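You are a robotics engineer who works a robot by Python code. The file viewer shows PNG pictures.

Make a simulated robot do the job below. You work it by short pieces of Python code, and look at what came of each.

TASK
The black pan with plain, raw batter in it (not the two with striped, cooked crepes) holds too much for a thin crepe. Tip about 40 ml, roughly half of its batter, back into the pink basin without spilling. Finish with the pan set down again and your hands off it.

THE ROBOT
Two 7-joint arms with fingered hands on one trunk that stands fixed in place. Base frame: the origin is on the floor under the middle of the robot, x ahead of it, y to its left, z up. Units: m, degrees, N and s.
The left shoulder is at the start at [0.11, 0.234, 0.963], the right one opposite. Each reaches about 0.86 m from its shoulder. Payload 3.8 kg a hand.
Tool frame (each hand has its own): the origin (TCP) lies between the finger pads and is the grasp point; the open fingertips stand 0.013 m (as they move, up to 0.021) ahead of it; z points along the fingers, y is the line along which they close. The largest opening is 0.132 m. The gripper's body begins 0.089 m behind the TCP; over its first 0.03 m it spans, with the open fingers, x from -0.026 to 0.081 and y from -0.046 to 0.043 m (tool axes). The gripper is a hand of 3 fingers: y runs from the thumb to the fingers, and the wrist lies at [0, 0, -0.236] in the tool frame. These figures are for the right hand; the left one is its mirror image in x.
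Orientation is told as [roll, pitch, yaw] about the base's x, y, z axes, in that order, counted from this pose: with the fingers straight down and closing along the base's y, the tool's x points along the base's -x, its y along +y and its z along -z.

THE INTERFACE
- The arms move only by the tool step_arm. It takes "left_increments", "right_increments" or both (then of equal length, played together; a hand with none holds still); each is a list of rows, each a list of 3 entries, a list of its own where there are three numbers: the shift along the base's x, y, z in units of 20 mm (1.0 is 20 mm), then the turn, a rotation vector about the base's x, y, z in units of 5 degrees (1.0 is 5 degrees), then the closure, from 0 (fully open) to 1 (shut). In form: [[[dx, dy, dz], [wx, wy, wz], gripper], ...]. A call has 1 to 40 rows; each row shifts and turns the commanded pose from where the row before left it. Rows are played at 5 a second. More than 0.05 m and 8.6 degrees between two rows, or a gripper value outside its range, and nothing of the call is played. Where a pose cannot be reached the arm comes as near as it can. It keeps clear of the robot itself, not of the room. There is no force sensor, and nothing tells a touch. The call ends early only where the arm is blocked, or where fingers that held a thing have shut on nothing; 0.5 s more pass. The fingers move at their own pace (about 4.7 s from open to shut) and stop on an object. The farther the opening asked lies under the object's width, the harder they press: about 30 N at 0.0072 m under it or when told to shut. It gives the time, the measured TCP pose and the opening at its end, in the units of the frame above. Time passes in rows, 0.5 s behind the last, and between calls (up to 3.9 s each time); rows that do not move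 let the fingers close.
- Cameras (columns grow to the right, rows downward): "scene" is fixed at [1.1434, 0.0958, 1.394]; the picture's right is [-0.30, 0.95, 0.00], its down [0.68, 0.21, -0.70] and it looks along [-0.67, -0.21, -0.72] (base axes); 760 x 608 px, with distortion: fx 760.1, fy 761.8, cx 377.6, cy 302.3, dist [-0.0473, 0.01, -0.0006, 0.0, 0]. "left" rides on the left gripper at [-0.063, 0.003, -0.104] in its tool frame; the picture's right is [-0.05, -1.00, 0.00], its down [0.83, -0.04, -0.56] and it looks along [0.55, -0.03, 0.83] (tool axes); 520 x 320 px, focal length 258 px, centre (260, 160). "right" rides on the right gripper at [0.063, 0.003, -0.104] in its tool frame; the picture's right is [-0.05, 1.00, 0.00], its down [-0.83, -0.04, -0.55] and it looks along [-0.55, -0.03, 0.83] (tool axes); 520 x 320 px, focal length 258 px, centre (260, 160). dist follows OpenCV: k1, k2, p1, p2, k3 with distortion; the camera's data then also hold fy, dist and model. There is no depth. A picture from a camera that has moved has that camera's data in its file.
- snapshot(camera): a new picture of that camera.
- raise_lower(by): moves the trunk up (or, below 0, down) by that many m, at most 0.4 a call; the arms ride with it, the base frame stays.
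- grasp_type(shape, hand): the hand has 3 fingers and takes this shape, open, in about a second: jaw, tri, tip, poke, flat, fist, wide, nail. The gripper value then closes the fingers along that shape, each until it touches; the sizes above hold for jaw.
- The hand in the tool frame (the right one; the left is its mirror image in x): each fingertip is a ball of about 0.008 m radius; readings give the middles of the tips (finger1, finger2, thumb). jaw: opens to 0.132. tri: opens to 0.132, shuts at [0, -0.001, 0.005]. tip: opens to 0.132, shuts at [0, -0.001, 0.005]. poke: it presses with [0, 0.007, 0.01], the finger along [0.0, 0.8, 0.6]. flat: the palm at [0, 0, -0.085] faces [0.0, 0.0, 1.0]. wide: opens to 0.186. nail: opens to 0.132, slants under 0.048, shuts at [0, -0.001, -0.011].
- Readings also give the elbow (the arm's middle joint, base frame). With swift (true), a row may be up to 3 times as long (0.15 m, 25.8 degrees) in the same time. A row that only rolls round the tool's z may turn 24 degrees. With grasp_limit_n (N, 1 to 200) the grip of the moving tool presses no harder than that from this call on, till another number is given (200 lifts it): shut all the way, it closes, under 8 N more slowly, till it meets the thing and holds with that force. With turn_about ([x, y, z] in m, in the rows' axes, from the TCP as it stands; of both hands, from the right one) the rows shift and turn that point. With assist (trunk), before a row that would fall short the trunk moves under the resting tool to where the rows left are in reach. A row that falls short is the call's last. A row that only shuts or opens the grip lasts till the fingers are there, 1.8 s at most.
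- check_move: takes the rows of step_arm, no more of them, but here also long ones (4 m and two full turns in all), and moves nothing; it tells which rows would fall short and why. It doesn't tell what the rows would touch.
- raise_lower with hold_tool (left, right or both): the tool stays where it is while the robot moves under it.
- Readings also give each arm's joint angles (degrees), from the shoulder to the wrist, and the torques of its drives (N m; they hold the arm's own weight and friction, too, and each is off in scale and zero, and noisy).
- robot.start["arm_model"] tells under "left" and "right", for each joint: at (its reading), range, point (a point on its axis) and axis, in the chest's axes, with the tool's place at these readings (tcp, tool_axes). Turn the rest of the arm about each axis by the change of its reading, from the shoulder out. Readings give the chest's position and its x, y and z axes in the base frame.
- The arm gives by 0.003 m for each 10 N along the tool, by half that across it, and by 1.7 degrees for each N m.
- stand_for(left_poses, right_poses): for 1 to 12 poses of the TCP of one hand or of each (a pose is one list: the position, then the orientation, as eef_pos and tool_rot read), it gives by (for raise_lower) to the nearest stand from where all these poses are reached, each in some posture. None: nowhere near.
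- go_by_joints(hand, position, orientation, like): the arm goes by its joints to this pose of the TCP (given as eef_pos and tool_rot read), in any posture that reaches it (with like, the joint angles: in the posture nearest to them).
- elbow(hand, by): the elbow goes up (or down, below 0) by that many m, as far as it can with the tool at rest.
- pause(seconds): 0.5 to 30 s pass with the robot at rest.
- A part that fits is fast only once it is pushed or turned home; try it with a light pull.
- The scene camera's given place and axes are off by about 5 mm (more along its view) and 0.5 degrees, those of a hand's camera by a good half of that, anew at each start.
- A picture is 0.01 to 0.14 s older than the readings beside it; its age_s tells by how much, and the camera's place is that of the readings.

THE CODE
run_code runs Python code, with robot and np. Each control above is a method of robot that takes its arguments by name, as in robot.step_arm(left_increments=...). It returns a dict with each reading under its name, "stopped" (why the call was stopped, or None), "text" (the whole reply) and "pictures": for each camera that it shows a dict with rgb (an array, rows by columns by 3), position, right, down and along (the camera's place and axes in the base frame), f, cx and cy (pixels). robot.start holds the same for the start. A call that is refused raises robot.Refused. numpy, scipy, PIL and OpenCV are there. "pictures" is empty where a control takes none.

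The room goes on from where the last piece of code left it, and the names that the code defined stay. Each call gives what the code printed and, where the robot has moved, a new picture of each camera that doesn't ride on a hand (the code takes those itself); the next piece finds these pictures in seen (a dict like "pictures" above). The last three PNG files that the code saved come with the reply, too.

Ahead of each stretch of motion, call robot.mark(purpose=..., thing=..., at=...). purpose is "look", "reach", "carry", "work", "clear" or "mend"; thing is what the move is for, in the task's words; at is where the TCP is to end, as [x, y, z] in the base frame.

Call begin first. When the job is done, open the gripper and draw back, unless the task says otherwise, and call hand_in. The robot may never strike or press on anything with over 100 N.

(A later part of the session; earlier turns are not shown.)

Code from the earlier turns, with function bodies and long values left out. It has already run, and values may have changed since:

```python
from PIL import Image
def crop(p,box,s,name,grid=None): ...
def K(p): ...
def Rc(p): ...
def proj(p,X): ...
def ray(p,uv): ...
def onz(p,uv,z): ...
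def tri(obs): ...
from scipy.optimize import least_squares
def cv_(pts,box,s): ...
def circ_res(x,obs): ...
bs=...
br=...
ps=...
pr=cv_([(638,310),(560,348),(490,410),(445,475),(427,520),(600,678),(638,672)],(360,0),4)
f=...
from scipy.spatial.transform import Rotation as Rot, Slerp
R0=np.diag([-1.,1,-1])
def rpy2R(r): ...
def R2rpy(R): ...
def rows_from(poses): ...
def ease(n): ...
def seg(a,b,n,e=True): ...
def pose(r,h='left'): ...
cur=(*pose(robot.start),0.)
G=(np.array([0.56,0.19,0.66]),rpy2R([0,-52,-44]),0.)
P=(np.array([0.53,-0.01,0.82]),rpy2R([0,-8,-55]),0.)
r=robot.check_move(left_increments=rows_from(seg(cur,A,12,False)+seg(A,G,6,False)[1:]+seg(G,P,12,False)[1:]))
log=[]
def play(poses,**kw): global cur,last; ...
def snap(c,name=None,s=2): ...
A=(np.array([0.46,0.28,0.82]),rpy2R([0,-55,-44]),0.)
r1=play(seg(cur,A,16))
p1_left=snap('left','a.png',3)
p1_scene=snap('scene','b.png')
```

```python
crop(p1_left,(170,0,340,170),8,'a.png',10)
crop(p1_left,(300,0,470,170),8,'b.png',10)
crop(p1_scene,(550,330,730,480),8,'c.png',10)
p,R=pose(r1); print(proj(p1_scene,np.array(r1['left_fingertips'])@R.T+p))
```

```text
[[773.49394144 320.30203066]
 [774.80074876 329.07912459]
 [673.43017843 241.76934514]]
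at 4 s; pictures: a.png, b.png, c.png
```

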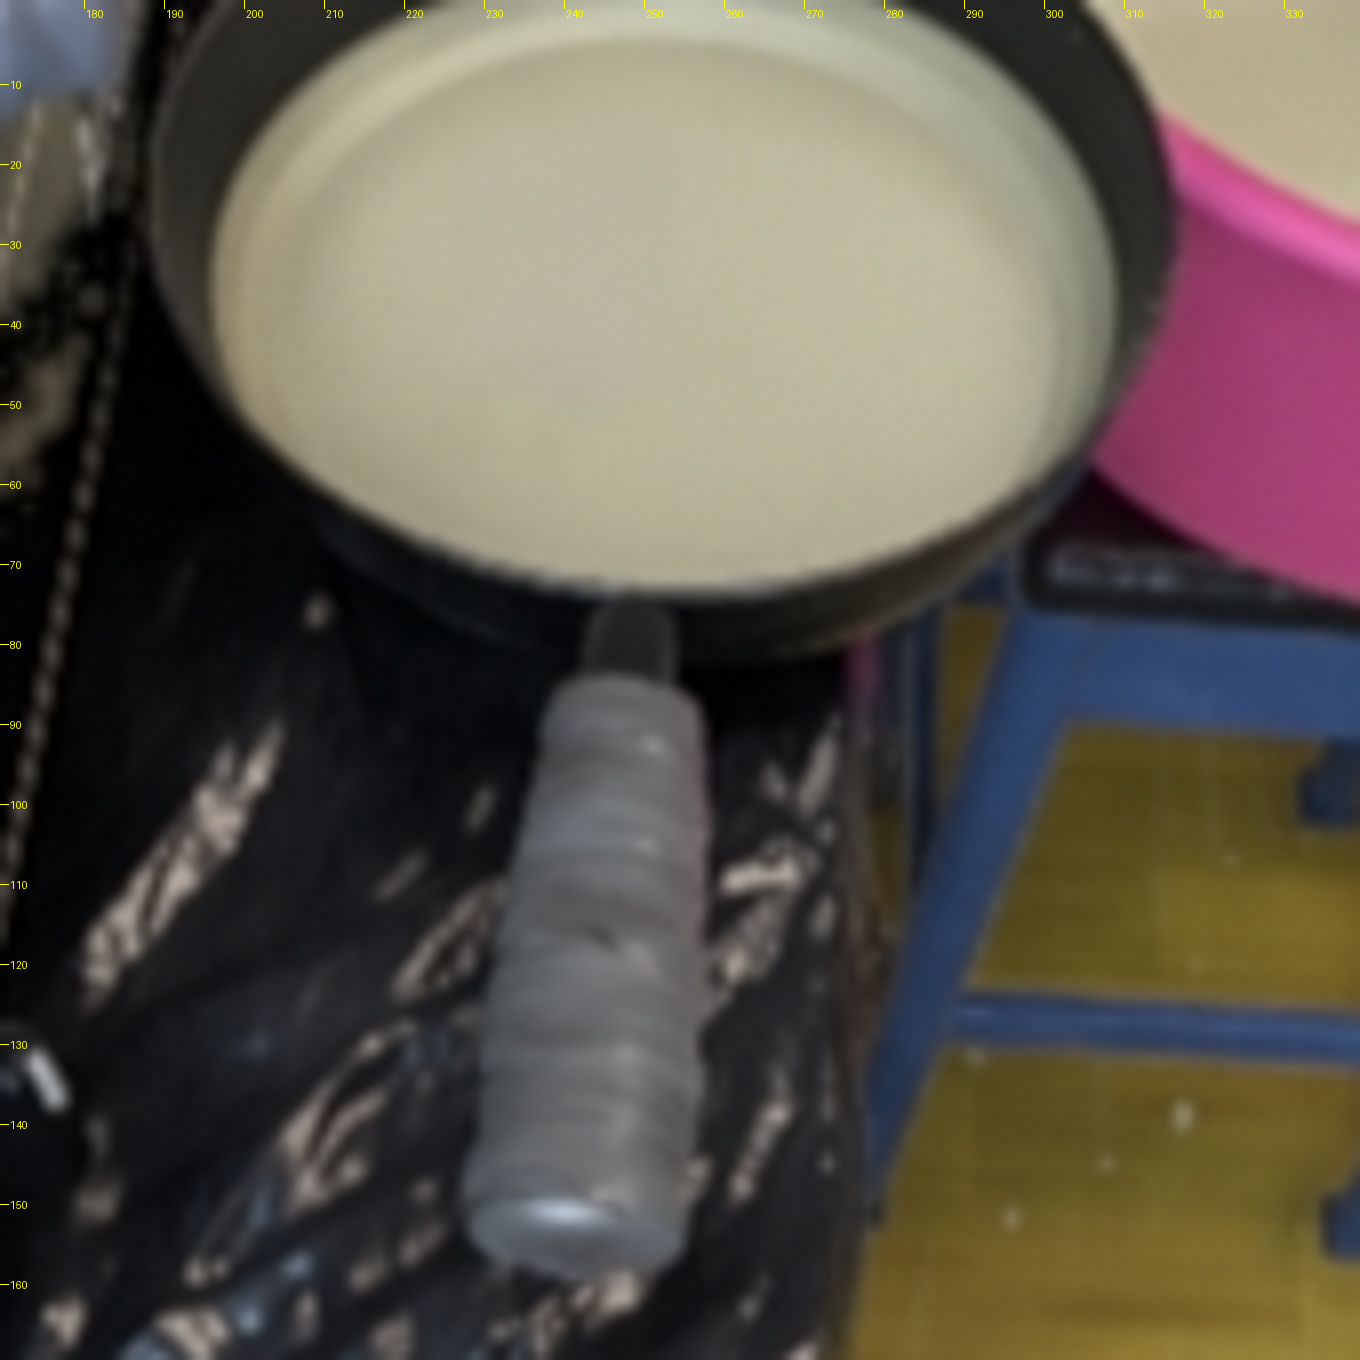

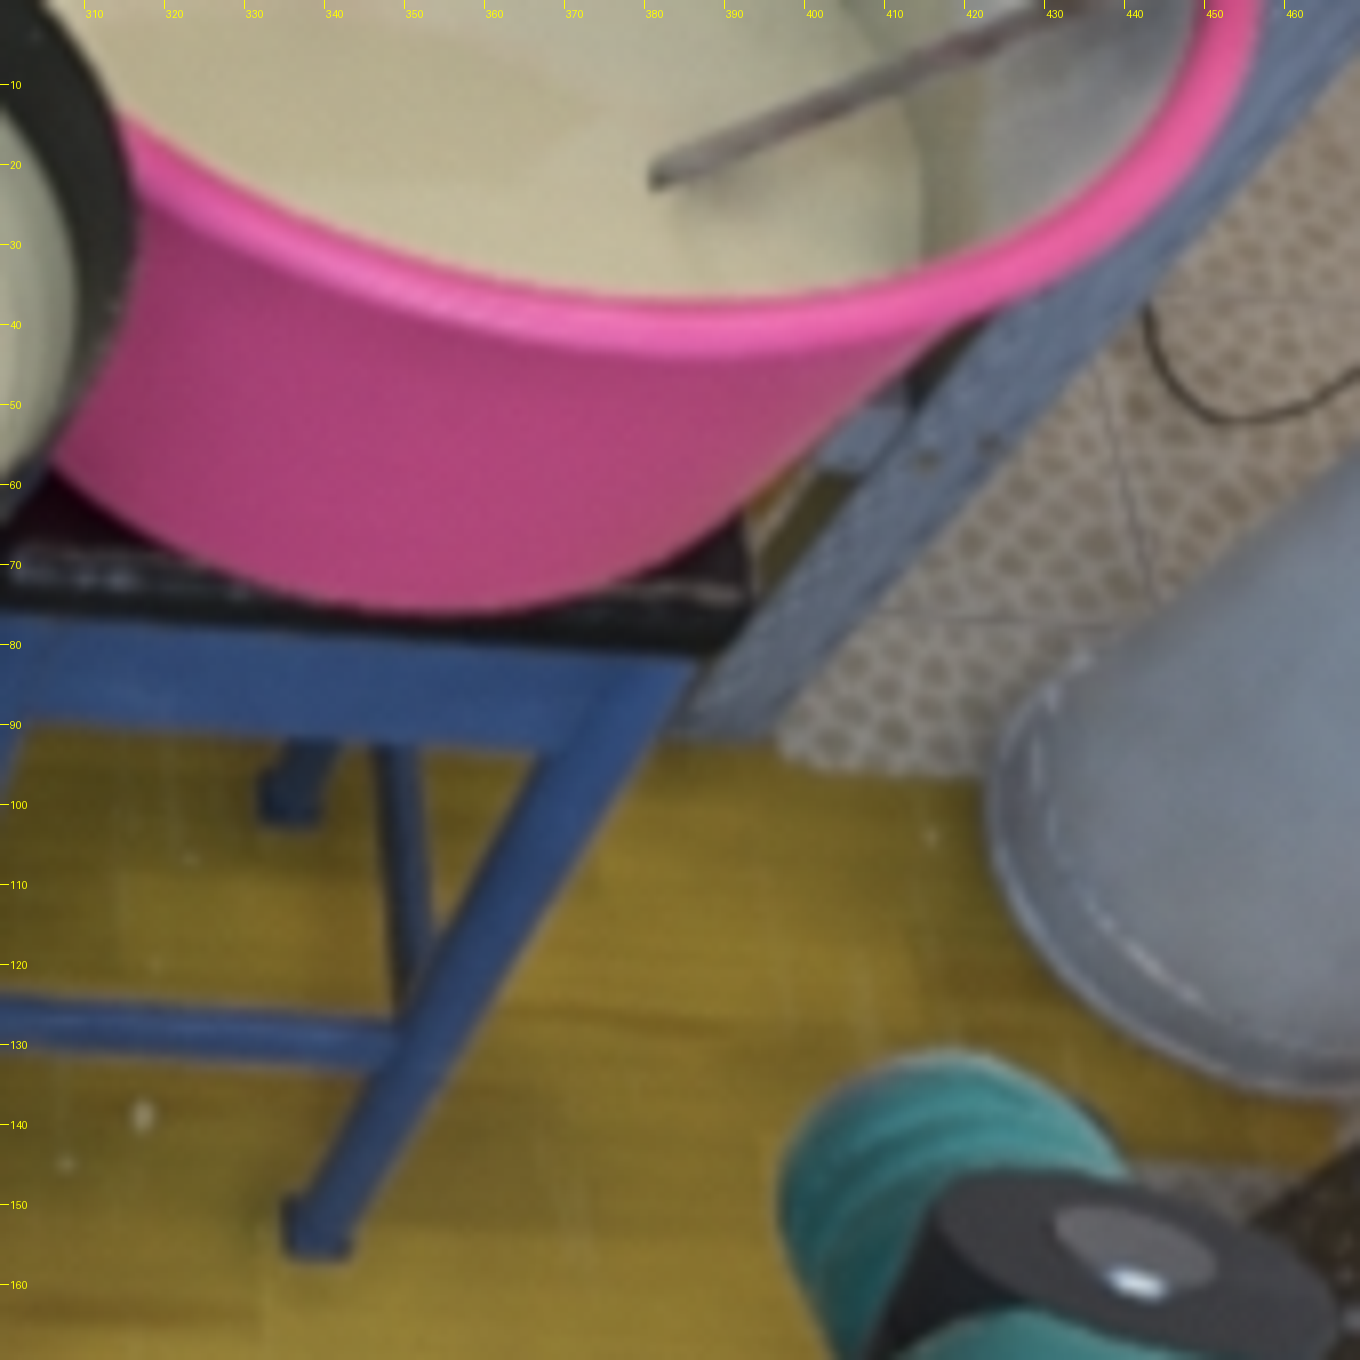

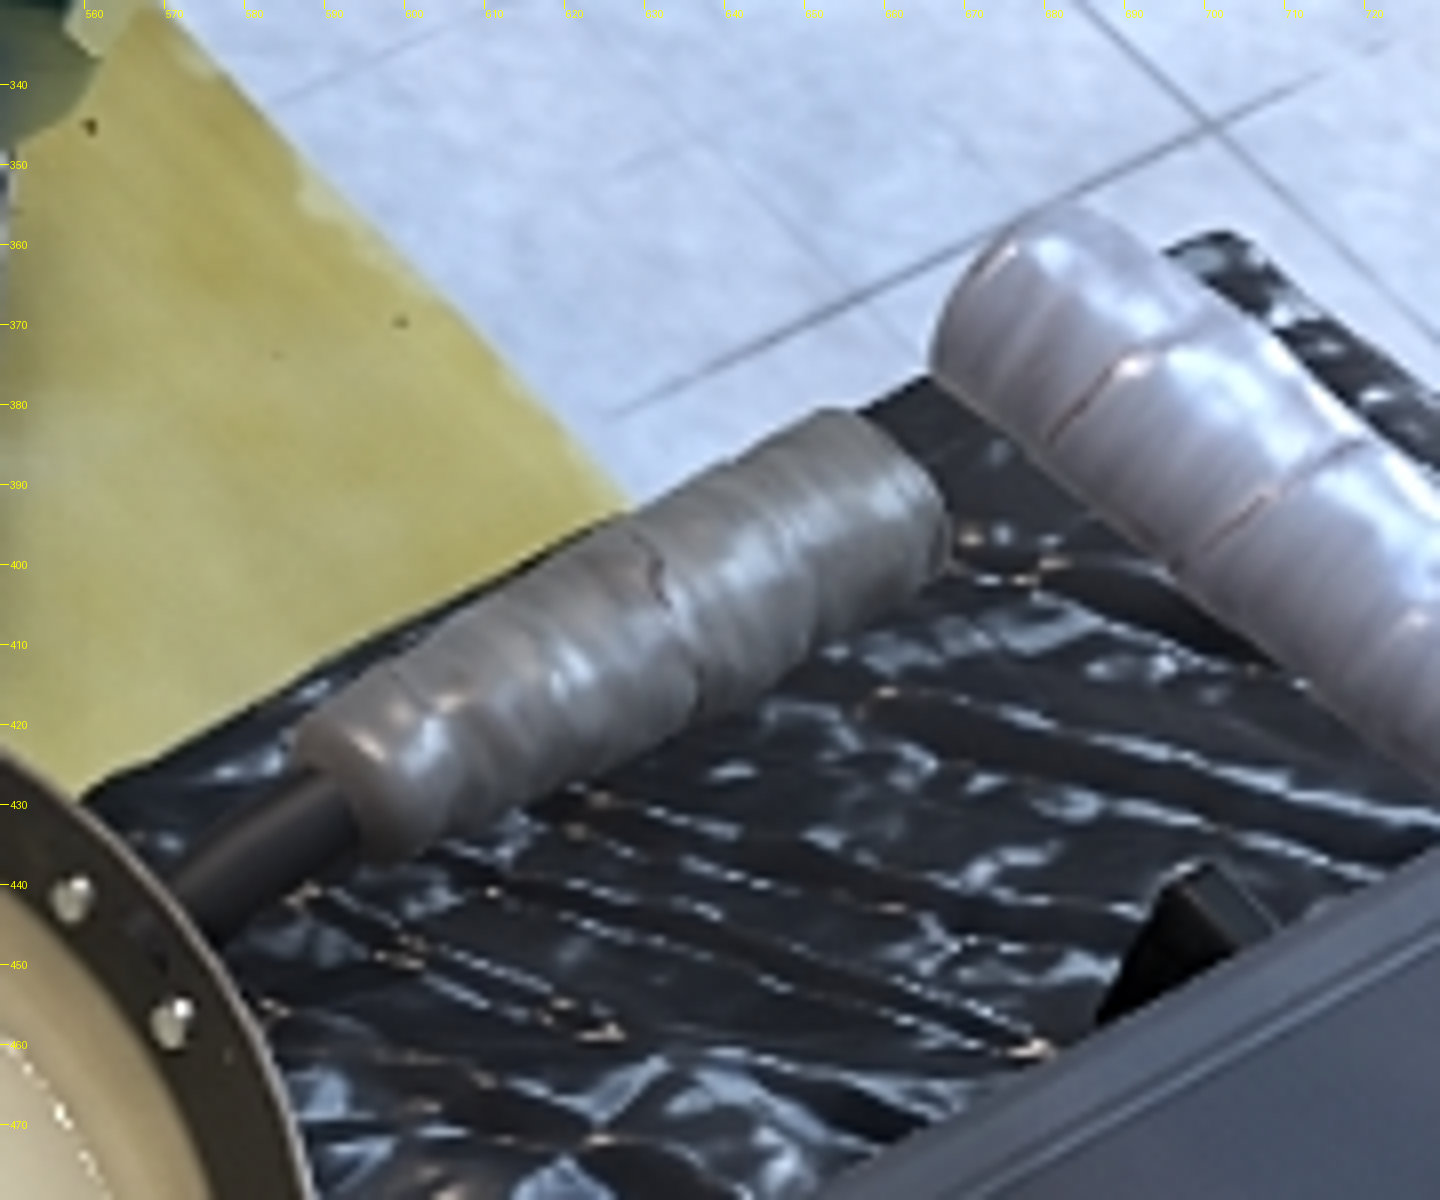

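```python
CAL={'scene':np.zeros(6),'left':np.zeros(6),'right':np.zeros(6)}
for n in ['p0','p1']:
    for c in CAL: globals()[f'{n}_{c}']['cam']=c
def corr(p,cal=None):
    c=(cal or CAL)[p['cam']]; R=Rc(p); q=dict(p)
    q['position']=p['position']+c[3:]@R
    Rn=Rot.from_rotvec(c[:3]).as_matrix()@R
    q['right'],q['down'],q['along']=Rn; return q
def tips(r,h):
    p,R=pose(r,h); return np.array(r[h+'_fingertips'])@R.T+p
TH=np.linspace(0,2*np.pi,361)
def cdist(p,uv,C,rad,R=np.eye(3)):
    P=C+rad*(np.cos(TH)[:,None]*R[:,0]+np.sin(TH)[:,None]*R[:,1]); q=proj(p,P)
    a=q[:-1];d=q[1:]-a; m=a+d/2
    i=np.argmin(((uv[:,None]-m[None])**2).sum(-1),axis=1)
    e=uv-a[i]; return (e[:,0]*d[i,1]-e[:,1]*d[i,0])/np.linalg.norm(d[i],axis=1)
S=robot.start
known=[(p0_scene,tips(S,'left')[[0,2]],np.array([(728,165),(587,134.3)])),
       (p0_scene,tips(S,'right'),np.array([(241.5,160.3),(231.7,172.3),(118.5,143.5)])),
       (p1_scene,tips(r1,'left')[[2]],np.array([(676.8,228.3)])),
       (p1_left,tips(r1,'left'),np.array([(103.5,114),(117.5,155),(417.5,149.5)])),
       (p0_right,tips(S,'right'),np.array([(417,114),(403,154.5),(106,150.5)]))]
bl=cv_([(170,185),(300,255),(440,298),(570,322),(700,328),(850,315),(980,285),(1100,222),(1180,140),(1225,40)],(300,0),8)
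pl=cv_([(215,10),(172,85),(150,180),(165,300),(220,405),(320,497),(440,560),(570,590),(720,598),(860,575),(980,525),(1080,450),(1150,330),(1175,220),(1150,105),(1095,15)],(170,0),8)
pr=cv_([(638,310),(560,348),(490,410),(445,475),(427,520)],(360,0),4)
# coat edge circle
cs=cv_([(400,360),(520,375),(620,420),(700,492),(745,580),(756,670),(745,745),(300,375),(220,418),(160,485),(125,560)],(390,330),4)
cl=cv_([(470,5),(370,52),(280,130),(225,215),(210,290),(222,370),(890,5),(990,70),(1070,160),(1112,260),(1115,350)],(170,0),8)
cr=cv_([(636,362),(570,408),(510,472),(470,535),(455,580)],(360,0),4)
pts=[[(p0_scene,(267.2,420.5)),(p0_right,(314,73.5)),(p1_left,(381,21.5))],
     [(p1_scene,tuple(cv_([(655,575)],(550,330),8)[0])),(p1_left,tuple(cv_([(603,938)],(170,0),8)[0]))],
     [(p0_scene,(30.5,412.3)),(p0_right,(220.5,232))],
     [(p0_scene,(254,332.5)),(p0_right,(299.5,38.5))]]
circs=[[(p0_scene,bs),(p0_right,br),(p1_left,bl)],[(p0_scene,ps),(p0_right,pr),(p1_left,pl)],[(p0_scene,cs),(p0_right,cr),(p1_left,cl)]]
c0=[[0.65,-0.2,0.6,0.16],[0.66,0.09,0.63,0.1],[0.66,0.09,0.61,0.09]]
def BA():
    def res(x,parts=False):
        cal={c:x[6*i:6*i+6] for i,c in enumerate(['scene','left','right'])}
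        o=[np.r_[cal['scene'][:3]/np.radians(.5),cal['scene'][3:]/[.005,.005,.01]]]
        for c in ['left','right']: o.append(np.r_[cal[c][:3]/np.radians(.35),cal[c][3:]/.0035])
        for p,X,uv in known: o.append((proj(corr(p,cal),X)-uv).ravel()/(0.8 if p['cam']=='scene' else 1.5))
        k=18
        for ob in circs:
            c=x[k:k+4];k+=4
            for p,uv in ob: o.append(cdist(corr(p,cal),uv,c[:3],c[3])/0.8)
        for ob in pts:
            X=x[k:k+3];k+=3
            for p,uv in ob: o.append((proj(corr(p,cal),X)[0]-uv)/0.8)
        return o if parts else np.concatenate(o)
    x0=np.r_[np.zeros(18),np.ravel(c0),np.ravel([tri(o)[0] for o in pts])]
    f=least_squares(res,x0,x_scale=0.01,loss='soft_l1')
    for i,c in enumerate(['scene','left','right']): CAL[c]=f.x[6*i:6*i+6]; print(c,np.degrees(CAL[c][:3]).round(2),(CAL[c][3:]*1000).round(1))
    n=len(circs); print(f.x[18:18+4*n].reshape(-1,4).round(4)); print(f.x[18+4*n:].reshape(-1,3).round(4))
    print([round(float(np.sqrt((o**2).mean())),2) for o in res(f.x,True)])
    return f
f=BA()
def T(*obs): 
    X,e=tri([(corr(p),np.array(uv)) for p,uv in obs]); return X.round(4),e
sc=lambda x,y: cv_([(x,y)],(550,330),8)[0]; lc=lambda x,y: cv_([(x,y)],(170,0),8)[0]
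print('wrap front',T((p1_scene,sc(345,795)),(p1_left,lc(625,715))))
print('wrap end',T((p1_scene,sc(895,485)),(p1_left,lc(575,1235))))
print('knob',T((p1_scene,sc(1205,865)),(p1_left,(178,137))))
print('ledge corner',T((p1_scene,sc(1225,235)),(p1_left,(269,283))))
print('other handle end',T((p1_scene,sc(1000,290)),(p1_left,(186,-5))))
print('bottle',T((p0_scene,(397,490)),(p0_right,(524,275))))
```

```text
scene [ 0.54 -0.14 -0.16] [-4.   5.9  7.3]
left [-0.29  0.42 -0.1 ] [-3.5  1.  -1.4]
right [ 0.32 -0.05 -0.76] [ 0.8  0.3 -0.8]
[[ 0.6612 -0.2003  0.5968  0.1646]
 [ 0.6789  0.0907  0.641   0.0983]
 [ 0.6771  0.0934  0.6284  0.0866]]
[[ 0.6073 -0.2348  0.5135]
 [ 0.5508  0.2189  0.666 ]
 [ 0.7962 -0.4122  0.7104]
 [ 0.5322 -0.2758  0.6024]]
[0.8, 0.76, 0.98, 0.47, 0.34, 0.42, 0.63, 1.33, 0.76, 0.78, 0.55, 0.94, 11.46, 0.84, 2.19, 3.19, 2.17, 0.2, 0.26, 0.06, 0.21, 0.22, 0.14, 0.22, 0.07, 0.07]
wrap front (array([0.5891, 0.1815, 0.6478]), [array([-0.3, -0.3]), array([-0.4,  0.2])])
wrap end (array([0.5193, 0.2526, 0.6614]), [array([-0.7, -0.4]), array([-0.7,  0.3])])
knob (array([0.5804, 0.2953, 0.6675]), [array([-2.1, -0.9]), array([-2.1,  0.8])])
ledge corner (array([0.3954, 0.3186, 0.5989]), [array([ 0., -0.]), array([0., 0.])])
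other handle end (array([0.5988, 0.2335, 0.7947]), [array([-1.3, -0.9]), array([-1.9,  0.7])])
bottle (array([0.8141, 0.0079, 0.7948]), [array([ 0.6, -0.3]), array([-0.5,  0.1])])
at 4 s; pictures: none, as the robot has not moved
```

```python
pr=cv_([(633,357),(566,403),(505,468),(465,532),(450,578)],(360,0),4)
cr=cv_([(600,679),(638,672)],(360,0),4)
circs=[[(p0_scene,bs),(p0_right,br),(p1_left,bl)],[(p0_scene,ps),(p0_right,pr),(p1_left,pl)],[(p0_scene,cs),(p0_right,cr),(p1_left,cl)]]
# pool edge
ws=cv_([(400,415),(500,430),(585,470),(660,540),(700,610),(715,680),(260,453),(200,500),(165,560),(150,630)],(390,330),4)
wl=cv_([(640,38),(520,55),(420,105),(335,185),(288,290),(760,52),(880,105),(980,185),(1045,290),(1055,380)],(170,0),8)
circs.append([(p0_scene,ws),(p1_left,wl)]); c0=[[0.66,-0.2,0.6,0.16],[0.68,0.09,0.64,0.1],[0.68,0.09,0.63,0.09],[0.68,0.09,0.61,0.08]]
f=BA()
print('wrap front',T((p1_scene,sc(345,795)),(p1_left,lc(625,715))))
print('wrap end',T((p1_scene,sc(895,485)),(p1_left,lc(575,1235))))
print('knob',T((p1_scene,sc(1205,865)),(p1_left,(178,137))))
print('ledge corner',T((p1_scene,sc(1225,235)),(p1_left,(269,283))))
print('other handle end',T((p1_scene,sc(1000,290)),(p1_left,(186,-5))))
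print('bottle',T((p0_scene,(397,490)),(p0_right,(524,275))))
L=corr(p1_left)
for (a,b,y,z) in [(540,705,730,.65),(520,712,830,.652),(495,705,950,.656),(478,703,1080,.659),(465,688,1200,.661)]:
    P=onz(L,[lc(a,y),lc(b,y+8)],z); print(P.mean(0).round(4),np.linalg.norm(P[0]-P[1]).round(4))
print('ledge edge',onz(L,[(276,90),(275,200),(270,280)],0.603).round(3))
print('stove foot',onz(L,[(146,240),(186,30)],0.605).round(3))
for z in (0.68,0.70,0.72): print('stove top edge',z,onz(L,[(140,140),(172,10)],z).round(3),onz(corr(p0_scene),[(415,607),(735,434)],z).round(3))
```

```text
scene [ 0.69 -0.03 -0.15] [-2.2  3.6  7. ]
left [ 0.06  0.36 -0.11] [-3.7  0.2 -1.7]
right [ 0.17  0.11 -0.42] [ 1.2  0.4 -0.8]
[[ 0.6603 -0.2011  0.5943  0.165 ]
 [ 0.6781  0.0916  0.6404  0.098 ]
 [ 0.676   0.0923  0.6197  0.0901]
 [ 0.6784  0.0915  0.6064  0.0806]]
[[ 0.6062 -0.236   0.5098]
 [ 0.5502  0.2193  0.6652]
 [ 0.7962 -0.4126  0.7097]
 [ 0.5312 -0.2769  0.5999]]
[0.73, 0.65, 0.57, 0.46, 0.41, 0.5, 0.59, 1.17, 0.74, 0.74, 0.54, 0.63, 0.74, 0.5, 0.74, 0.37, 0.83, 0.31, 0.98, 0.24, 0.34, 0.16, 0.18, 0.19, 0.01, 0.01, 0.13, 0.12]
wrap front (array([0.5883, 0.1819, 0.6466]), [array([-0.3, -0.3]), array([-0.3,  0.2])])
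wrap end (array([0.5187, 0.2529, 0.6605]), [array([-0.6, -0.4]), array([-0.7,  0.3])])
knob (array([0.5797, 0.2958, 0.6668]), [array([-2.1, -0.9]), array([-2. ,  0.8])])
ledge corner (array([0.394 , 0.3192, 0.5967]), [array([0.2, 0.1]), array([ 0.2, -0.1])])
other handle end (array([0.5981, 0.2338, 0.7945]), [array([-1.3, -0.9]), array([-1.9,  0.7])])
bottle (array([0.8121, 0.008 , 0.7922]), [array([ 0.7, -0.3]), array([-0.5,  0.1])])
[0.5837 0.1858 0.65  ] 0.0269
[0.569  0.2001 0.652 ] 0.0304
[0.5525 0.2178 0.656 ] 0.032
[0.5355 0.2343 0.659 ] 0.033
[0.5217 0.2489 0.661 ] 0.0317
ledge edge [[0.583 0.129 0.603]
 [0.46  0.248 0.603]
 [0.396 0.316 0.603]]
stove foot [[0.528 0.396 0.605]
 [0.768 0.161 0.605]]
stove top edge 0.68 [[0.595 0.327 0.68 ]
 [0.73  0.19  0.68 ]] [[0.864 0.042 0.68 ]
 [0.574 0.332 0.68 ]]
stove top edge 0.7 [[0.581 0.326 0.7  ]
 [0.706 0.201 0.7  ]] [[0.871 0.043 0.7  ]
 [0.59  0.325 0.7  ]]
stove top edge 0.72 [[0.568 0.326 0.72 ]
 [0.682 0.211 0.72 ]] [[0.879 0.045 0.72 ]
 [0.606 0.318 0.72 ]]
at 4 s; pictures: none, as the robot has not moved
```

```python
p,R=pose(S)
bc=lambda x,y: cv_([(x,y)],(570,0),6)[0]
for n,a,b in [('th mid',bc(258,602),(1378/3,623/3)),('th dist',bc(144,742),(1325/3,467/3)),('f mid',bc(960,748),(157/3,495/3)),('f dist',bc(970,917),(238/3,346/3))]:
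    X,e=T((p0_scene,a),(p0_left,b)); print(n,((X-p)@R).round(4),e)
def onplane(pc,uv,P0,n):
    v=ray(pc,uv); t=((P0-pc['position'])@n)/(v@n); return pc['position']+v*t[:,None]
for n,a,x in [('f prox',bc(865,470),-0.023),('th prox',bc(478,385),-0.012)]:
    X=onplane(corr(p0_scene),a,p+R[:,0]*x,R[:,0])[0]; print(n,((X-p)@R).round(4))
Hf=np.array([0.5883,0.1819,0.6466]); He=np.array([0.5187,0.2529,0.6605]); hd=(He-Hf)/np.linalg.norm(He-Hf)
def RC(yaw,down,roll=0):
    a,d=np.radians([yaw,down]); z=np.array([np.cos(a)*np.cos(d),np.sin(a)*np.cos(d),-np.sin(d)])
    x=np.array([-np.sin(a),np.cos(a),0]); y=np.cross(z,x)
    return np.c_[x,y,z]@Rot.from_euler('z',roll,degrees=True).as_matrix()
Rg=RC(-45.5,12); print(Rg.round(2),R2rpy(Rg))
G=(Hf+hd*0.022,Rg,0.6); B=(G[0]-Rg[:,2]*0.115+[0,0,0.01],Rg,0.6)
P=(np.array([0.55,-0.03,0.80]),RC(-55,55),0.6)
for path in [seg(cur,B,14,False), seg(cur,B,14,False)+seg(B,G,5,False)[1:], seg(cur,B,14,False)+seg(B,G,5,False)[1:]+seg(G,P,12,False)[1:]]:
    r=robot.check_move(left_increments=rows_from(path)); print(r['text']); 
print({k:v for k,v in r.items() if k not in('pictures','text')})
```

```text
th mid [-0.0103 -0.0565 -0.0485] [array([-0. , -0.6]), array([-1.1, -1.6])]
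th dist [-0.0095 -0.07   -0.0171] [array([-0.1, -0.4]), array([-0.8, -0.9])]
f mid [-0.021   0.06   -0.0491] [array([ 0.6, -0.5]), array([ 2.2, -1.7])]
f dist [-0.0205  0.0716 -0.0173] [array([ 0.4, -0.3]), array([ 1.2, -0.6])]
f prox [-0.023   0.0303 -0.0956]
th prox [-0.012  -0.0305 -0.0941]
[[ 0.71  0.15  0.69]
 [ 0.7  -0.15 -0.7 ]
 [ 0.    0.98 -0.21]] [  78.     0.  -135.5]
left hand would fall short: row 7, 8, 9 (row 7: joint 3, 7 at its end (1 is at the shoulder); short by 0.008 m and 5.0 degrees; another posture of the arm reaches the last pose; with assist the robot looks for a place from which the rows are in reach)
left fingertips at the last pose, as now bent (base frame): [[0.499, 0.255, 0.756], [0.516, 0.272, 0.756], [0.485, 0.286, 0.611]]
left hand would fall short: row 7, 8, 9 (row 7: joint 3, 7 at its end (1 is at the shoulder); short by 0.008 m and 5.0 degrees; another posture of the arm reaches the last pose; with assist the robot looks for a place from which the rows are in reach)
left fingertips at the last pose, as now bent (base frame): [[0.578, 0.175, 0.722], [0.595, 0.192, 0.722], [0.564, 0.206, 0.577]]
left hand would fall short: row 7, 8, 9 (row 7: joint 3, 7 at its end (1 is at the shoulder); short by 0.008 m and 5.0 degrees; another posture of the arm reaches the last pose; with assist the robot looks for a place from which the rows are in reach)
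left fingertips at the last pose, as now bent (base frame): [[0.576, -0.089, 0.839], [0.595, -0.075, 0.839], [0.515, 0.018, 0.755]]
{'stopped': None, 'left hand would fall short': 'row 7, 8, 9 (row 7: joint 3, 7 at its end (1 is at the shoulder); short by 0.008 m and 5.0 degrees; another posture of the arm reaches the last pose; with assist the robot looks for a place from which the rows are in reach)', 'left fingertips at the last pose, as now bent (base frame)': [[0.576, -0.089, 0.839], [0.595, -0.075, 0.839], [0.515, 0.018, 0.755]]}
at 4 s; pictures: scene
```

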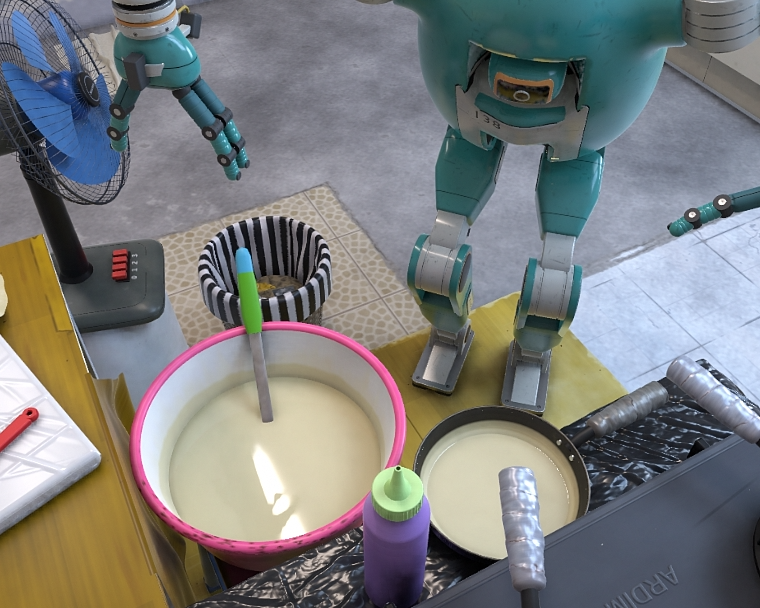

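```python
M=S['arm_model']['left']; at=np.array(M['at']); rng=np.array(M['range']); PT=np.array(M['point']); AX=np.array(M['axis'])
def fk(q,r=None):
    r=r or last
    Rr=np.eye(3); t=np.zeros(3); J=[]
    for i in range(7):
        J.append(Rr@PT[i]+t)
        Ri=Rot.from_rotvec(AX[i]/np.linalg.norm(AX[i])*np.radians(q[i]-at[i])).as_matrix()
        t=t+Rr@(PT[i]-Ri@PT[i]); Rr=Rr@Ri
    C=np.array(r['chest axes']).T; c=np.array(r['chest position'])
    return C@(Rr@np.array(M['tcp'])+t)+c, C@Rr@np.array(M['tool_axes']).T, np.array(J)@C.T+c
q1=np.array(r1['left_joint angles']); a=fk(q1); print(a[0],R2rpy(a[1]),a[2][3])
def ik(p,R,q0,w=1e-4):
    def res(q):
        a=fk(q); return np.r_[(a[0]-p)*10,Rot.from_matrix(a[1]@R.T).as_rotvec()*2,(q-q0)*w]
    f=least_squares(res,np.clip(q0,rng[:,0]+1,rng[:,1]-1),bounds=(rng[:,0],rng[:,1])); return f.x,np.linalg.norm(f.fun[:6])
rs=np.random.RandomState(0)
for n,X in [('B',B),('G',G),('P',P)]:
    sol=[]
    for i in range(30):
        q,e=ik(X[0],X[1],rs.uniform(rng[:,0],rng[:,1]))
        if e<0.005: sol.append(np.r_[q.round(0),fk(q)[2][3].round(2)])
    sol=np.array(sol); np.set_printoptions(suppress=True,linewidth=150); print(n); print(sol[np.argsort(sol[:,-1])])
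```

```text
[0.45920221 0.28060434 0.81939133] [  0.10589572 -55.17023717 -44.18764729] [0.06905638 0.54008721 1.05941742]
B
[[  33.      8.     45.    116.     81.    -85.    -61.      0.1     0.29    0.62]
 [  58.     -7.     74.    117.     62.   -115.    -71.      0.21    0.18    0.65]
 [  58.     -7.     74.    117.     62.   -115.    -71.      0.21    0.18    0.65]
 [  58.     -7.     74.    117.     62.   -115.    -71.      0.21    0.18    0.65]
 [  17.     33.     24.    115.     98.    -53.    -61.      0.04    0.42    0.68]
 [  14.     39.     20.    115.    103.    -46.    -62.      0.03    0.45    0.7 ]
 [  12.     47.     15.    115.    111.    -38.    -66.      0.04    0.48    0.73]
 [   9.     80.     -7.    115.   -164.    -19.   -137.      0.09    0.56    0.87]
 [   9.     81.     -8.    115.   -159.    -19.   -141.      0.1     0.56    0.88]
 [  10.     82.    -10.    115.     25.     19.     36.      0.1     0.56    0.88]
 [  10.     84.    -11.    115.   -150.    -20.   -149.      0.11    0.56    0.89]
 [  11.     85.    -13.    115.   -147.    -21.   -152.      0.11    0.56    0.89]
 [  14.     89.    -19.    115.     46.     24.     18.      0.12    0.56    0.91]
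 [  13.     88.    -17.    115.     43.     23.     20.      0.12    0.56    0.91]
 [  23.     95.    -33.    116.     58.     30.      8.      0.15    0.56    0.94]
 [  24.     96.    -34.    116.   -121.    -30.   -172.      0.15    0.56    0.94]
 [  46.    100.    -61.    117.     67.     36.      2.      0.18    0.55    0.96]
 [  43.    100.    -58.    117.     66.     36.      2.      0.17    0.56    0.96]
 [  66.    101.    -83.    117.     69.     40.     -0.      0.19    0.55    0.97]
 [  76.    101.    -95.    117.     70.     41.     -1.      0.2     0.55    0.98]]
G
[[  38.      9.     28.    106.     72.    -69.    -63.      0.13    0.28    0.62]
 [  31.     28.     11.    106.     84.    -47.    -57.      0.12    0.38    0.65]
 [  31.     32.      7.    106.     87.    -43.    -57.      0.12    0.4     0.66]
 [  31.     35.      5.    106.    -91.     39.    123.      0.12    0.41    0.67]
 [  86.    -18.     97.    107.     30.   -115.    -98.      0.29    0.09    0.73]
 [  40.     70.    -32.    106.   -164.     -8.   -139.      0.18    0.52    0.81]
 [  40.     70.    -32.    106.   -164.     -8.   -139.      0.18    0.52    0.81]
 [  40.     70.    -32.    106.   -164.     -8.   -139.      0.18    0.52    0.81]
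 [  47.     76.    -43.    107.   -127.    -12.   -172.      0.2     0.53    0.83]
 [  47.     76.    -43.    107.   -127.    -12.   -172.      0.2     0.53    0.83]
 [  47.     76.    -43.    107.   -127.    -12.   -172.      0.2     0.53    0.83]
 [  49.     77.    -47.    107.     59.     14.      3.      0.21    0.53    0.84]
 [  52.     78.    -51.    107.     64.     16.     -1.      0.21    0.53    0.85]
 [  62.     81.    -65.    107.   -105.    -22.    172.      0.23    0.53    0.87]
 [  77.     83.    -85.    108.    -97.    -30.    168.      0.26    0.52    0.9 ]
 [  88.     83.   -100.    107.     87.     36.    -13.      0.28    0.51    0.92]
 [ -61.    147.     37.     98.     99.     56.     -5.      0.32    0.44    0.97]]
P
[[  83.     11.    -10.    111.     37.   -115.     -1.      0.36    0.21    0.75]
 [  83.     11.    -10.    111.     37.   -115.     -1.      0.36    0.21    0.75]
 [  83.     11.    -10.    111.     37.   -115.     -1.      0.36    0.21    0.75]
 [  89.     32.    -27.    111.     56.    -98.     16.      0.39    0.3     0.81]
 [  97.     43.    -40.    112.     65.    -86.     23.      0.4     0.34    0.86]
 [  98.     45.    -42.    112.   -114.     84.   -156.      0.4     0.34    0.87]
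 [ 106.     52.    -54.    112.     71.    -74.     28.      0.4     0.36    0.92]
 [ 112.     55.    -63.    112.     74.    -67.     30.      0.4     0.37    0.95]
 [ 144.     58.   -104.    112.    -94.     39.   -144.      0.39    0.35    1.09]
 [ 169.     44.   -139.    112.    -69.     11.   -154.      0.35    0.27    1.19]]
at 4 s; pictures: none, as the robot has not moved
```

```python
Rg=RC(-45.5,15)
u=np.array([np.cos(np.radians(-45.5)),np.sin(np.radians(-45.5)),0]); lat=np.array([-u[1],u[0],0])
Gp=Hf+hd*0.022
B1p=Gp-u*0.15; B1p[2]=0.75
print(Gp,B1p)
for q0 in ([30,95,-40,116,60,32,5],[66,101,-83,117,69,40,0],[50,110,-60,125,50,36,0],[20,100,-15,125,20,25,20]):
    qB,e=ik(B1p,Rg,np.array(q0,float)); print(qB.round(0),e)
    for t in np.linspace(0,1,7):
        a=fk(q1+(qB-q1)*t); print('  ',a[0].round(3),a[1][:,2].round(2),a[1][:,1].round(2),a[2][3].round(2))
```

```text
[0.57304765 0.19745915 0.64964609] [0.46791126 0.30444672 0.75      ]
[ 31. 120. -48. 125.  71.  44.   8.] 1.5224752798265214e-05
   [0.459 0.281 0.819] [ 0.59 -0.57 -0.57] [0.7  0.72 0.  ] [0.07 0.54 1.06]
   [0.434 0.275 0.788] [ 0.46 -0.63 -0.63] [ 0.23  0.77 -0.6 ] [0.09 0.54 1.07]
   [0.415 0.265 0.772] [ 0.36 -0.71 -0.61] [-0.43  0.45 -0.78] [0.1  0.53 1.08]
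   [0.408 0.255 0.768] [ 0.33 -0.79 -0.52] [-0.89 -0.06 -0.46] [0.12 0.53 1.09]
   [0.418 0.253 0.768] [ 0.38 -0.83 -0.42] [-0.86 -0.48  0.17] [0.14 0.53 1.08]
   [0.44  0.268 0.764] [ 0.51 -0.8  -0.32] [-0.39 -0.54  0.74] [0.15 0.53 1.08]
   [0.468 0.304 0.75 ] [ 0.68 -0.69 -0.26] [ 0.18 -0.18  0.97] [0.17 0.53 1.07]
[ 66. 117. -81. 126.  64.  39.  11.] 1.2774812208724136e-05
   [0.459 0.281 0.819] [ 0.59 -0.57 -0.57] [0.7  0.72 0.  ] [0.07 0.54 1.06]
   [0.439 0.272 0.792] [ 0.48 -0.64 -0.6 ] [ 0.24  0.75 -0.61] [0.08 0.54 1.07]
   [0.424 0.262 0.777] [ 0.4  -0.72 -0.57] [-0.41  0.41 -0.81] [0.1  0.54 1.07]
   [0.419 0.255 0.772] [ 0.38 -0.78 -0.49] [-0.86 -0.11 -0.49] [0.11 0.54 1.07]
   [0.427 0.257 0.769] [ 0.43 -0.81 -0.39] [-0.84 -0.52  0.14] [0.12 0.54 1.06]
   [0.445 0.272 0.764] [ 0.54 -0.79 -0.31] [-0.39 -0.55  0.73] [0.14 0.54 1.06]
   [0.468 0.304 0.75 ] [ 0.68 -0.69 -0.26] [ 0.18 -0.18  0.97] [0.14 0.54 1.05]
[ 49. 118. -65. 125.  67.  41.   9.] 6.840941329994117e-06
   [0.459 0.281 0.819] [ 0.59 -0.57 -0.57] [0.7  0.72 0.  ] [0.07 0.54 1.06]
   [0.437 0.273 0.79 ] [ 0.47 -0.64 -0.61] [ 0.24  0.76 -0.6 ] [0.08 0.54 1.07]
   [0.42  0.262 0.775] [ 0.38 -0.71 -0.59] [-0.42  0.43 -0.8 ] [0.1  0.54 1.08]
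   [0.414 0.254 0.77 ] [ 0.36 -0.78 -0.51] [-0.87 -0.09 -0.48] [0.12 0.54 1.08]
   [0.423 0.255 0.769] [ 0.41 -0.82 -0.4 ] [-0.85 -0.5   0.15] [0.13 0.54 1.07]
   [0.443 0.27  0.764] [ 0.52 -0.79 -0.31] [-0.39 -0.55  0.74] [0.14 0.54 1.07]
   [0.468 0.304 0.75 ] [ 0.68 -0.69 -0.26] [ 0.18 -0.18  0.97] [0.15 0.54 1.06]
[-22.  89.  24. 122.  25.  21.  45.] 5.9874689595185875e-05
   [0.459 0.281 0.819] [ 0.59 -0.57 -0.57] [0.7  0.72 0.  ] [0.07 0.54 1.06]
   [0.457 0.252 0.792] [ 0.47 -0.63 -0.62] [ 0.32  0.78 -0.54] [0.12 0.54 1.07]
   [0.449 0.216 0.766] [ 0.36 -0.71 -0.6 ] [-0.3   0.53 -0.8 ] [0.16 0.54 1.06]
   [0.443 0.19  0.75 ] [ 0.31 -0.8  -0.52] [-0.83  0.04 -0.56] [0.17 0.55 1.02]
   [0.446 0.188 0.746] [ 0.36 -0.85 -0.4 ] [-0.9  -0.42  0.09] [0.16 0.56 0.99]
   [0.459 0.225 0.746] [ 0.49 -0.82 -0.3 ] [-0.44 -0.53  0.72] [0.12 0.56 0.96]
   [0.468 0.304 0.75 ] [ 0.68 -0.69 -0.26] [ 0.18 -0.18  0.97] [0.07 0.57 0.96]
at 4 s; pictures: none, as the robot has not moved
```

```python
Rg=RC(-45.5,13)
def blend(a,b,n,fp,fr,fz):
    # position, pointing and roll each on their own timing
    za,zb=a[1][:,2],b[1][:,2]; ax=np.cross(za,zb); ang=np.arctan2(np.linalg.norm(ax),za@zb); ax/=np.linalg.norm(ax)
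    Rm=Rot.from_rotvec(ax*ang).as_matrix()@a[1]; roll=Rot.from_matrix(Rm.T@b[1]).as_rotvec()[2]
    return [(a[0]+(b[0]-a[0])*fp(t),Rot.from_rotvec(ax*ang*fz(t)).as_matrix()@a[1]@Rot.from_rotvec([0,0,roll*fr(t)]).as_matrix(),a[2]+(b[2]-a[2])*min(1,t*1.3)) for t in np.linspace(0,1,n+1)]
def sm(a,b): 
    def f(t):
        s=np.clip((t-a)/(b-a),0,1); return s*s*(3-2*s)
    return f
Bp=Hf+hd*0.135+[0,0,0.012]; B=(Bp,Rg,0.66); G=(Hf+hd*0.023,Rg,0.66); print(Bp)
for a,b in [(1,0),(0.8,0.2),(0.7,0.3),(0.6,0.4)]:
    path=blend(cur,B,24,sm(0,a),sm(b,1),sm(0,a))
    print(a,b,robot.check_move(left_increments=rows_from(path))['text'].split('\n')[0])
path=blend(cur,B,12,sm(0,.7),sm(.3,1),sm(0,.7))
for dn in (-3,8):
  for yaw,pp in ((-55,[0.53,-0.06,0.80]),(-70,[0.58,-0.03,0.80]),(-85,[0.62,-0.03,0.80])):
    U=(G[0]+[0,0,0.035]-lat*0.01,RC(-45.5,dn),1); V=(np.array([0.52,0.09,0.70]),RC((yaw-45)/2,dn),1); W=(np.array([pp[0]-0.02,pp[1]+0.06,0.70]),RC(yaw,dn+10),1);P=(np.array(pp),RC(yaw,60),1)
    full=path+seg(B,G,3,False)[1:]+seg(G,U,2,False)[1:]+seg(U,V,3,False)[1:]+seg(V,W,2,False)[1:]+seg(W,P,5,False)[1:]+seg(P,W,5,False)[1:]+seg(W,V,2,False)[1:]+seg(V,U,3,False)[1:]+seg(U,G,2,False)[1:]
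    print(dn,yaw,robot.check_move(left_increments=rows_from(full))['text'].split('\n')[0])
```

```text
[0.49470603 0.27737661 0.6772919 ]
1 0 left hand would fall short: row 11, 12, 13, 14, 15, 16, 17, 18, 19, 21 (row 11: joint 3, 7 at its end (1 is at the shoulder); short by 0.009 m and 5.0 degrees; another posture of the arm reaches the last pose; with assist the robot looks for a place from which the rows are in reach)
0.8 0.2 left hand would fall short: row 10, 11, 12, 13, 14, 15, 16, 17, 18 (row 10: joint 3, 7 at its end (1 is at the shoulder); short by 0.011 m and 5.0 degrees; another posture of the arm reaches the last pose; with assist the robot looks for a place from which the rows are in reach)
0.7 0.3 left hand would fall short: row 9, 10, 11, 12, 13, 14, 15, 16, 18 (row 9: joint 3, 7 at its end (1 is at the shoulder); short by 0.015 m and 3.0 degrees; another posture of the arm reaches the last pose; with assist the robot looks for a place from which the rows are in reach)
0.6 0.4 left hand would fall short: row 7, 8, 9, 10, 11, 12, 13, 14, 15, 16, 17, 18, 19, 20, 21, 22, 23, 24 (row 7: joint 3, 7 at its end (1 is at the shoulder); short by 0.004 m and 1.0 degrees; another posture of the arm reaches the last pose; with assist the robot looks for a place from which the rows are in reach)
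-3 -55 left hand would fall short: row 5, 6, 7, 8, 9, 10, 11, 12, 13, 14, 15, 16, 17, 18, 19, 20, 21, 22, 23, 24, 25, 26, 27, 28, 29, 30, 31, 32, 33, 34, 35, 36, 37, 38, 39 (row 5: joint 3, 7 at its end (1 is at the shoulder); short by 0.028 m and 7.0 degrees; another posture of the arm reaches the last pose; with assist the robot looks for a place from which the rows are in reach)
-3 -70 left hand would fall short: row 5, 6, 7, 8, 9, 10, 11, 12, 13, 14, 15, 16, 17, 18, 19, 20, 21, 22, 23, 24, 25, 27 (row 5: joint 3, 7 at its end (1 is at the shoulder); short by 0.028 m and 7.0 degrees; another posture of the arm reaches the last pose; with assist the robot looks for a place from which the rows are in reach)
-3 -85 left hand would fall short: row 5, 6, 7, 8, 9, 10, 11, 12, 13, 14, 15, 16, 17, 18, 19, 20, 21, 22, 23, 24, 25, 26, 27, 28, 29, 30, 31, 32, 33, 34, 35, 36, 37 (row 5: joint 3, 7 at its end (1 is at the shoulder); short by 0.028 m and 7.0 degrees; another posture of the arm reaches the last pose; with assist the robot looks for a place from which the rows are in reach)
8 -55 left hand would fall short: row 5, 6, 7, 8, 9, 10, 11, 12, 13, 14, 15, 16, 17, 18, 19, 20, 21, 22, 23, 24, 25, 26, 27, 28, 29, 30, 31, 32, 33, 34, 35, 36, 37, 38, 39 (row 5: joint 3, 7 at its end (1 is at the shoulder); short by 0.028 m and 7.0 degrees; another posture of the arm reaches the last pose; with assist the robot looks for a place from which the rows are in reach)
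8 -70 left hand would fall short: row 5, 6, 7, 8, 9, 10, 11, 12, 13, 14, 15, 16, 17, 18, 19, 20, 21, 22, 23, 24, 25, 26, 27, 28, 29, 30, 31 (row 5: joint 3, 7 at its end (1 is at the shoulder); short by 0.028 m and 7.0 degrees; another posture of the arm reaches the last pose; with assist the robot looks for a place from which the rows are in reach)
8 -85 left hand would fall short: row 5, 6, 7, 8, 9, 10, 11, 12, 13, 14, 15, 16, 17, 18, 19, 20, 21, 22, 23, 24, 25, 26, 27, 28, 29, 30, 31, 32, 33 (row 5: joint 3, 7 at its end (1 is at the shoulder); short by 0.028 m and 7.0 degrees; another posture of the arm reaches the last pose; with assist the robot looks for a place from which the rows are in reach)
at 4 s; pictures: scene
```

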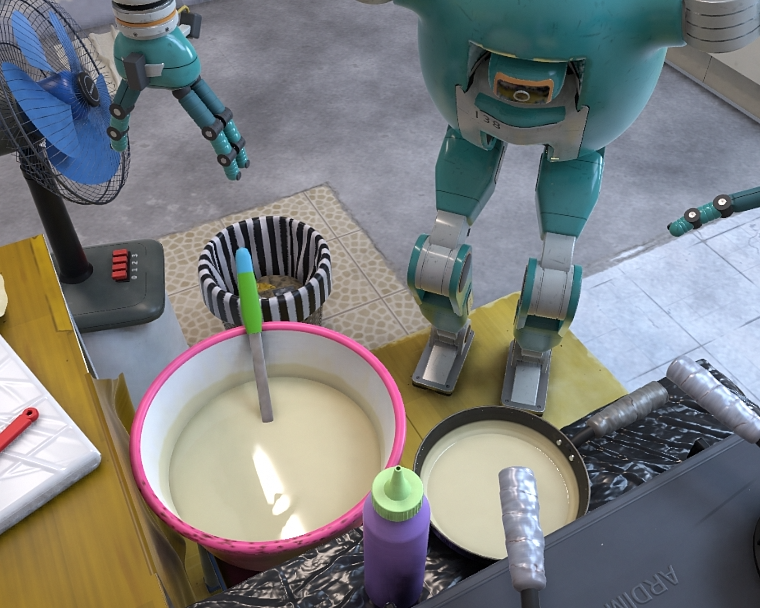

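```python
B1p=np.array([0.468,0.3045,0.74])
qB,e=ik(B1p,Rg,np.array([60,115,-75,125,65,39,10.])); print(qB,e)
robot.mark(purpose='reach',thing='handle of the black pan with raw batter',at=list(map(float,B1p)))
r2=robot.go_by_joints(hand='left',position=list(map(float,B1p)),orientation=list(map(float,R2rpy(Rg))),like=list(map(float,qB)))
print(r2['text']); last=r2; cur=(B1p,Rg,0.)
def snap(c,name=None,s=2):
    r=robot.snapshot(camera=c);p=r['pictures'][c]; p['cam']=c
    if name:
        im=Image.fromarray(p['rgb']); im.resize((im.width*s,im.height*s),Image.BICUBIC).save(name)
    return p
p2_left=snap('left','a.png',3); p2_scene=snap('scene','b.png')
```

```text
[ 59.17452424 114.72417341 -76.2388109  123.92635844  65.20588877  42.03261229   7.83786768] 2.3862723637229703e-06
t: 7.2
left_eef_pos: [0.4678, 0.3032, 0.7401]
left_tool_rot: [77.0, -0.1, -135.8]
left_finger_gap: 0.1319
left_shape: jaw
left_fingertips: [[-0.0121, 0.0745, 0.0043], [0.012, 0.0744, 0.0052], [0.0002, -0.0743, 0.0044]]
left_joint angles: [59.7, 114.3, -76.9, 123.5, 64.7, 42.0, 8.0]
left_joint torques: [3.79, 12.41, 4.41, -0.2, 0.12, 1.04, -0.01]
left_elbow: [0.1543, 0.5474, 1.038]
right_eef_pos: [0.5316, -0.335, 0.888]
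right_tool_rot: [0.0, 0.0, -0.1]
right_finger_gap: 0.1321
right_shape: jaw
right_fingertips: [[0.0121, 0.0745, 0.005], [-0.0126, 0.0733, 0.0041], [0.0001, -0.0748, 0.0041]]
right_joint angles: [105.5, 81.8, -39.8, 94.5, -83.4, 115.2, 130.6]
right_joint torques: [12.29, 6.79, 4.83, -0.63, -0.06, 0.05, -0.06]
right_elbow: [0.3073, -0.4878, 0.9951]
trunk travel left (down, up): [-0.256, 0.225]
chest position: [0.0631, -0.0002, 0.9616]
chest axes: [[0.8194, 0.0, -0.5732], [0.0, 1.0, 0.0], [0.5732, 0.0, 0.8194]]
at 7 s; pictures: scene, a.png, b.png
```

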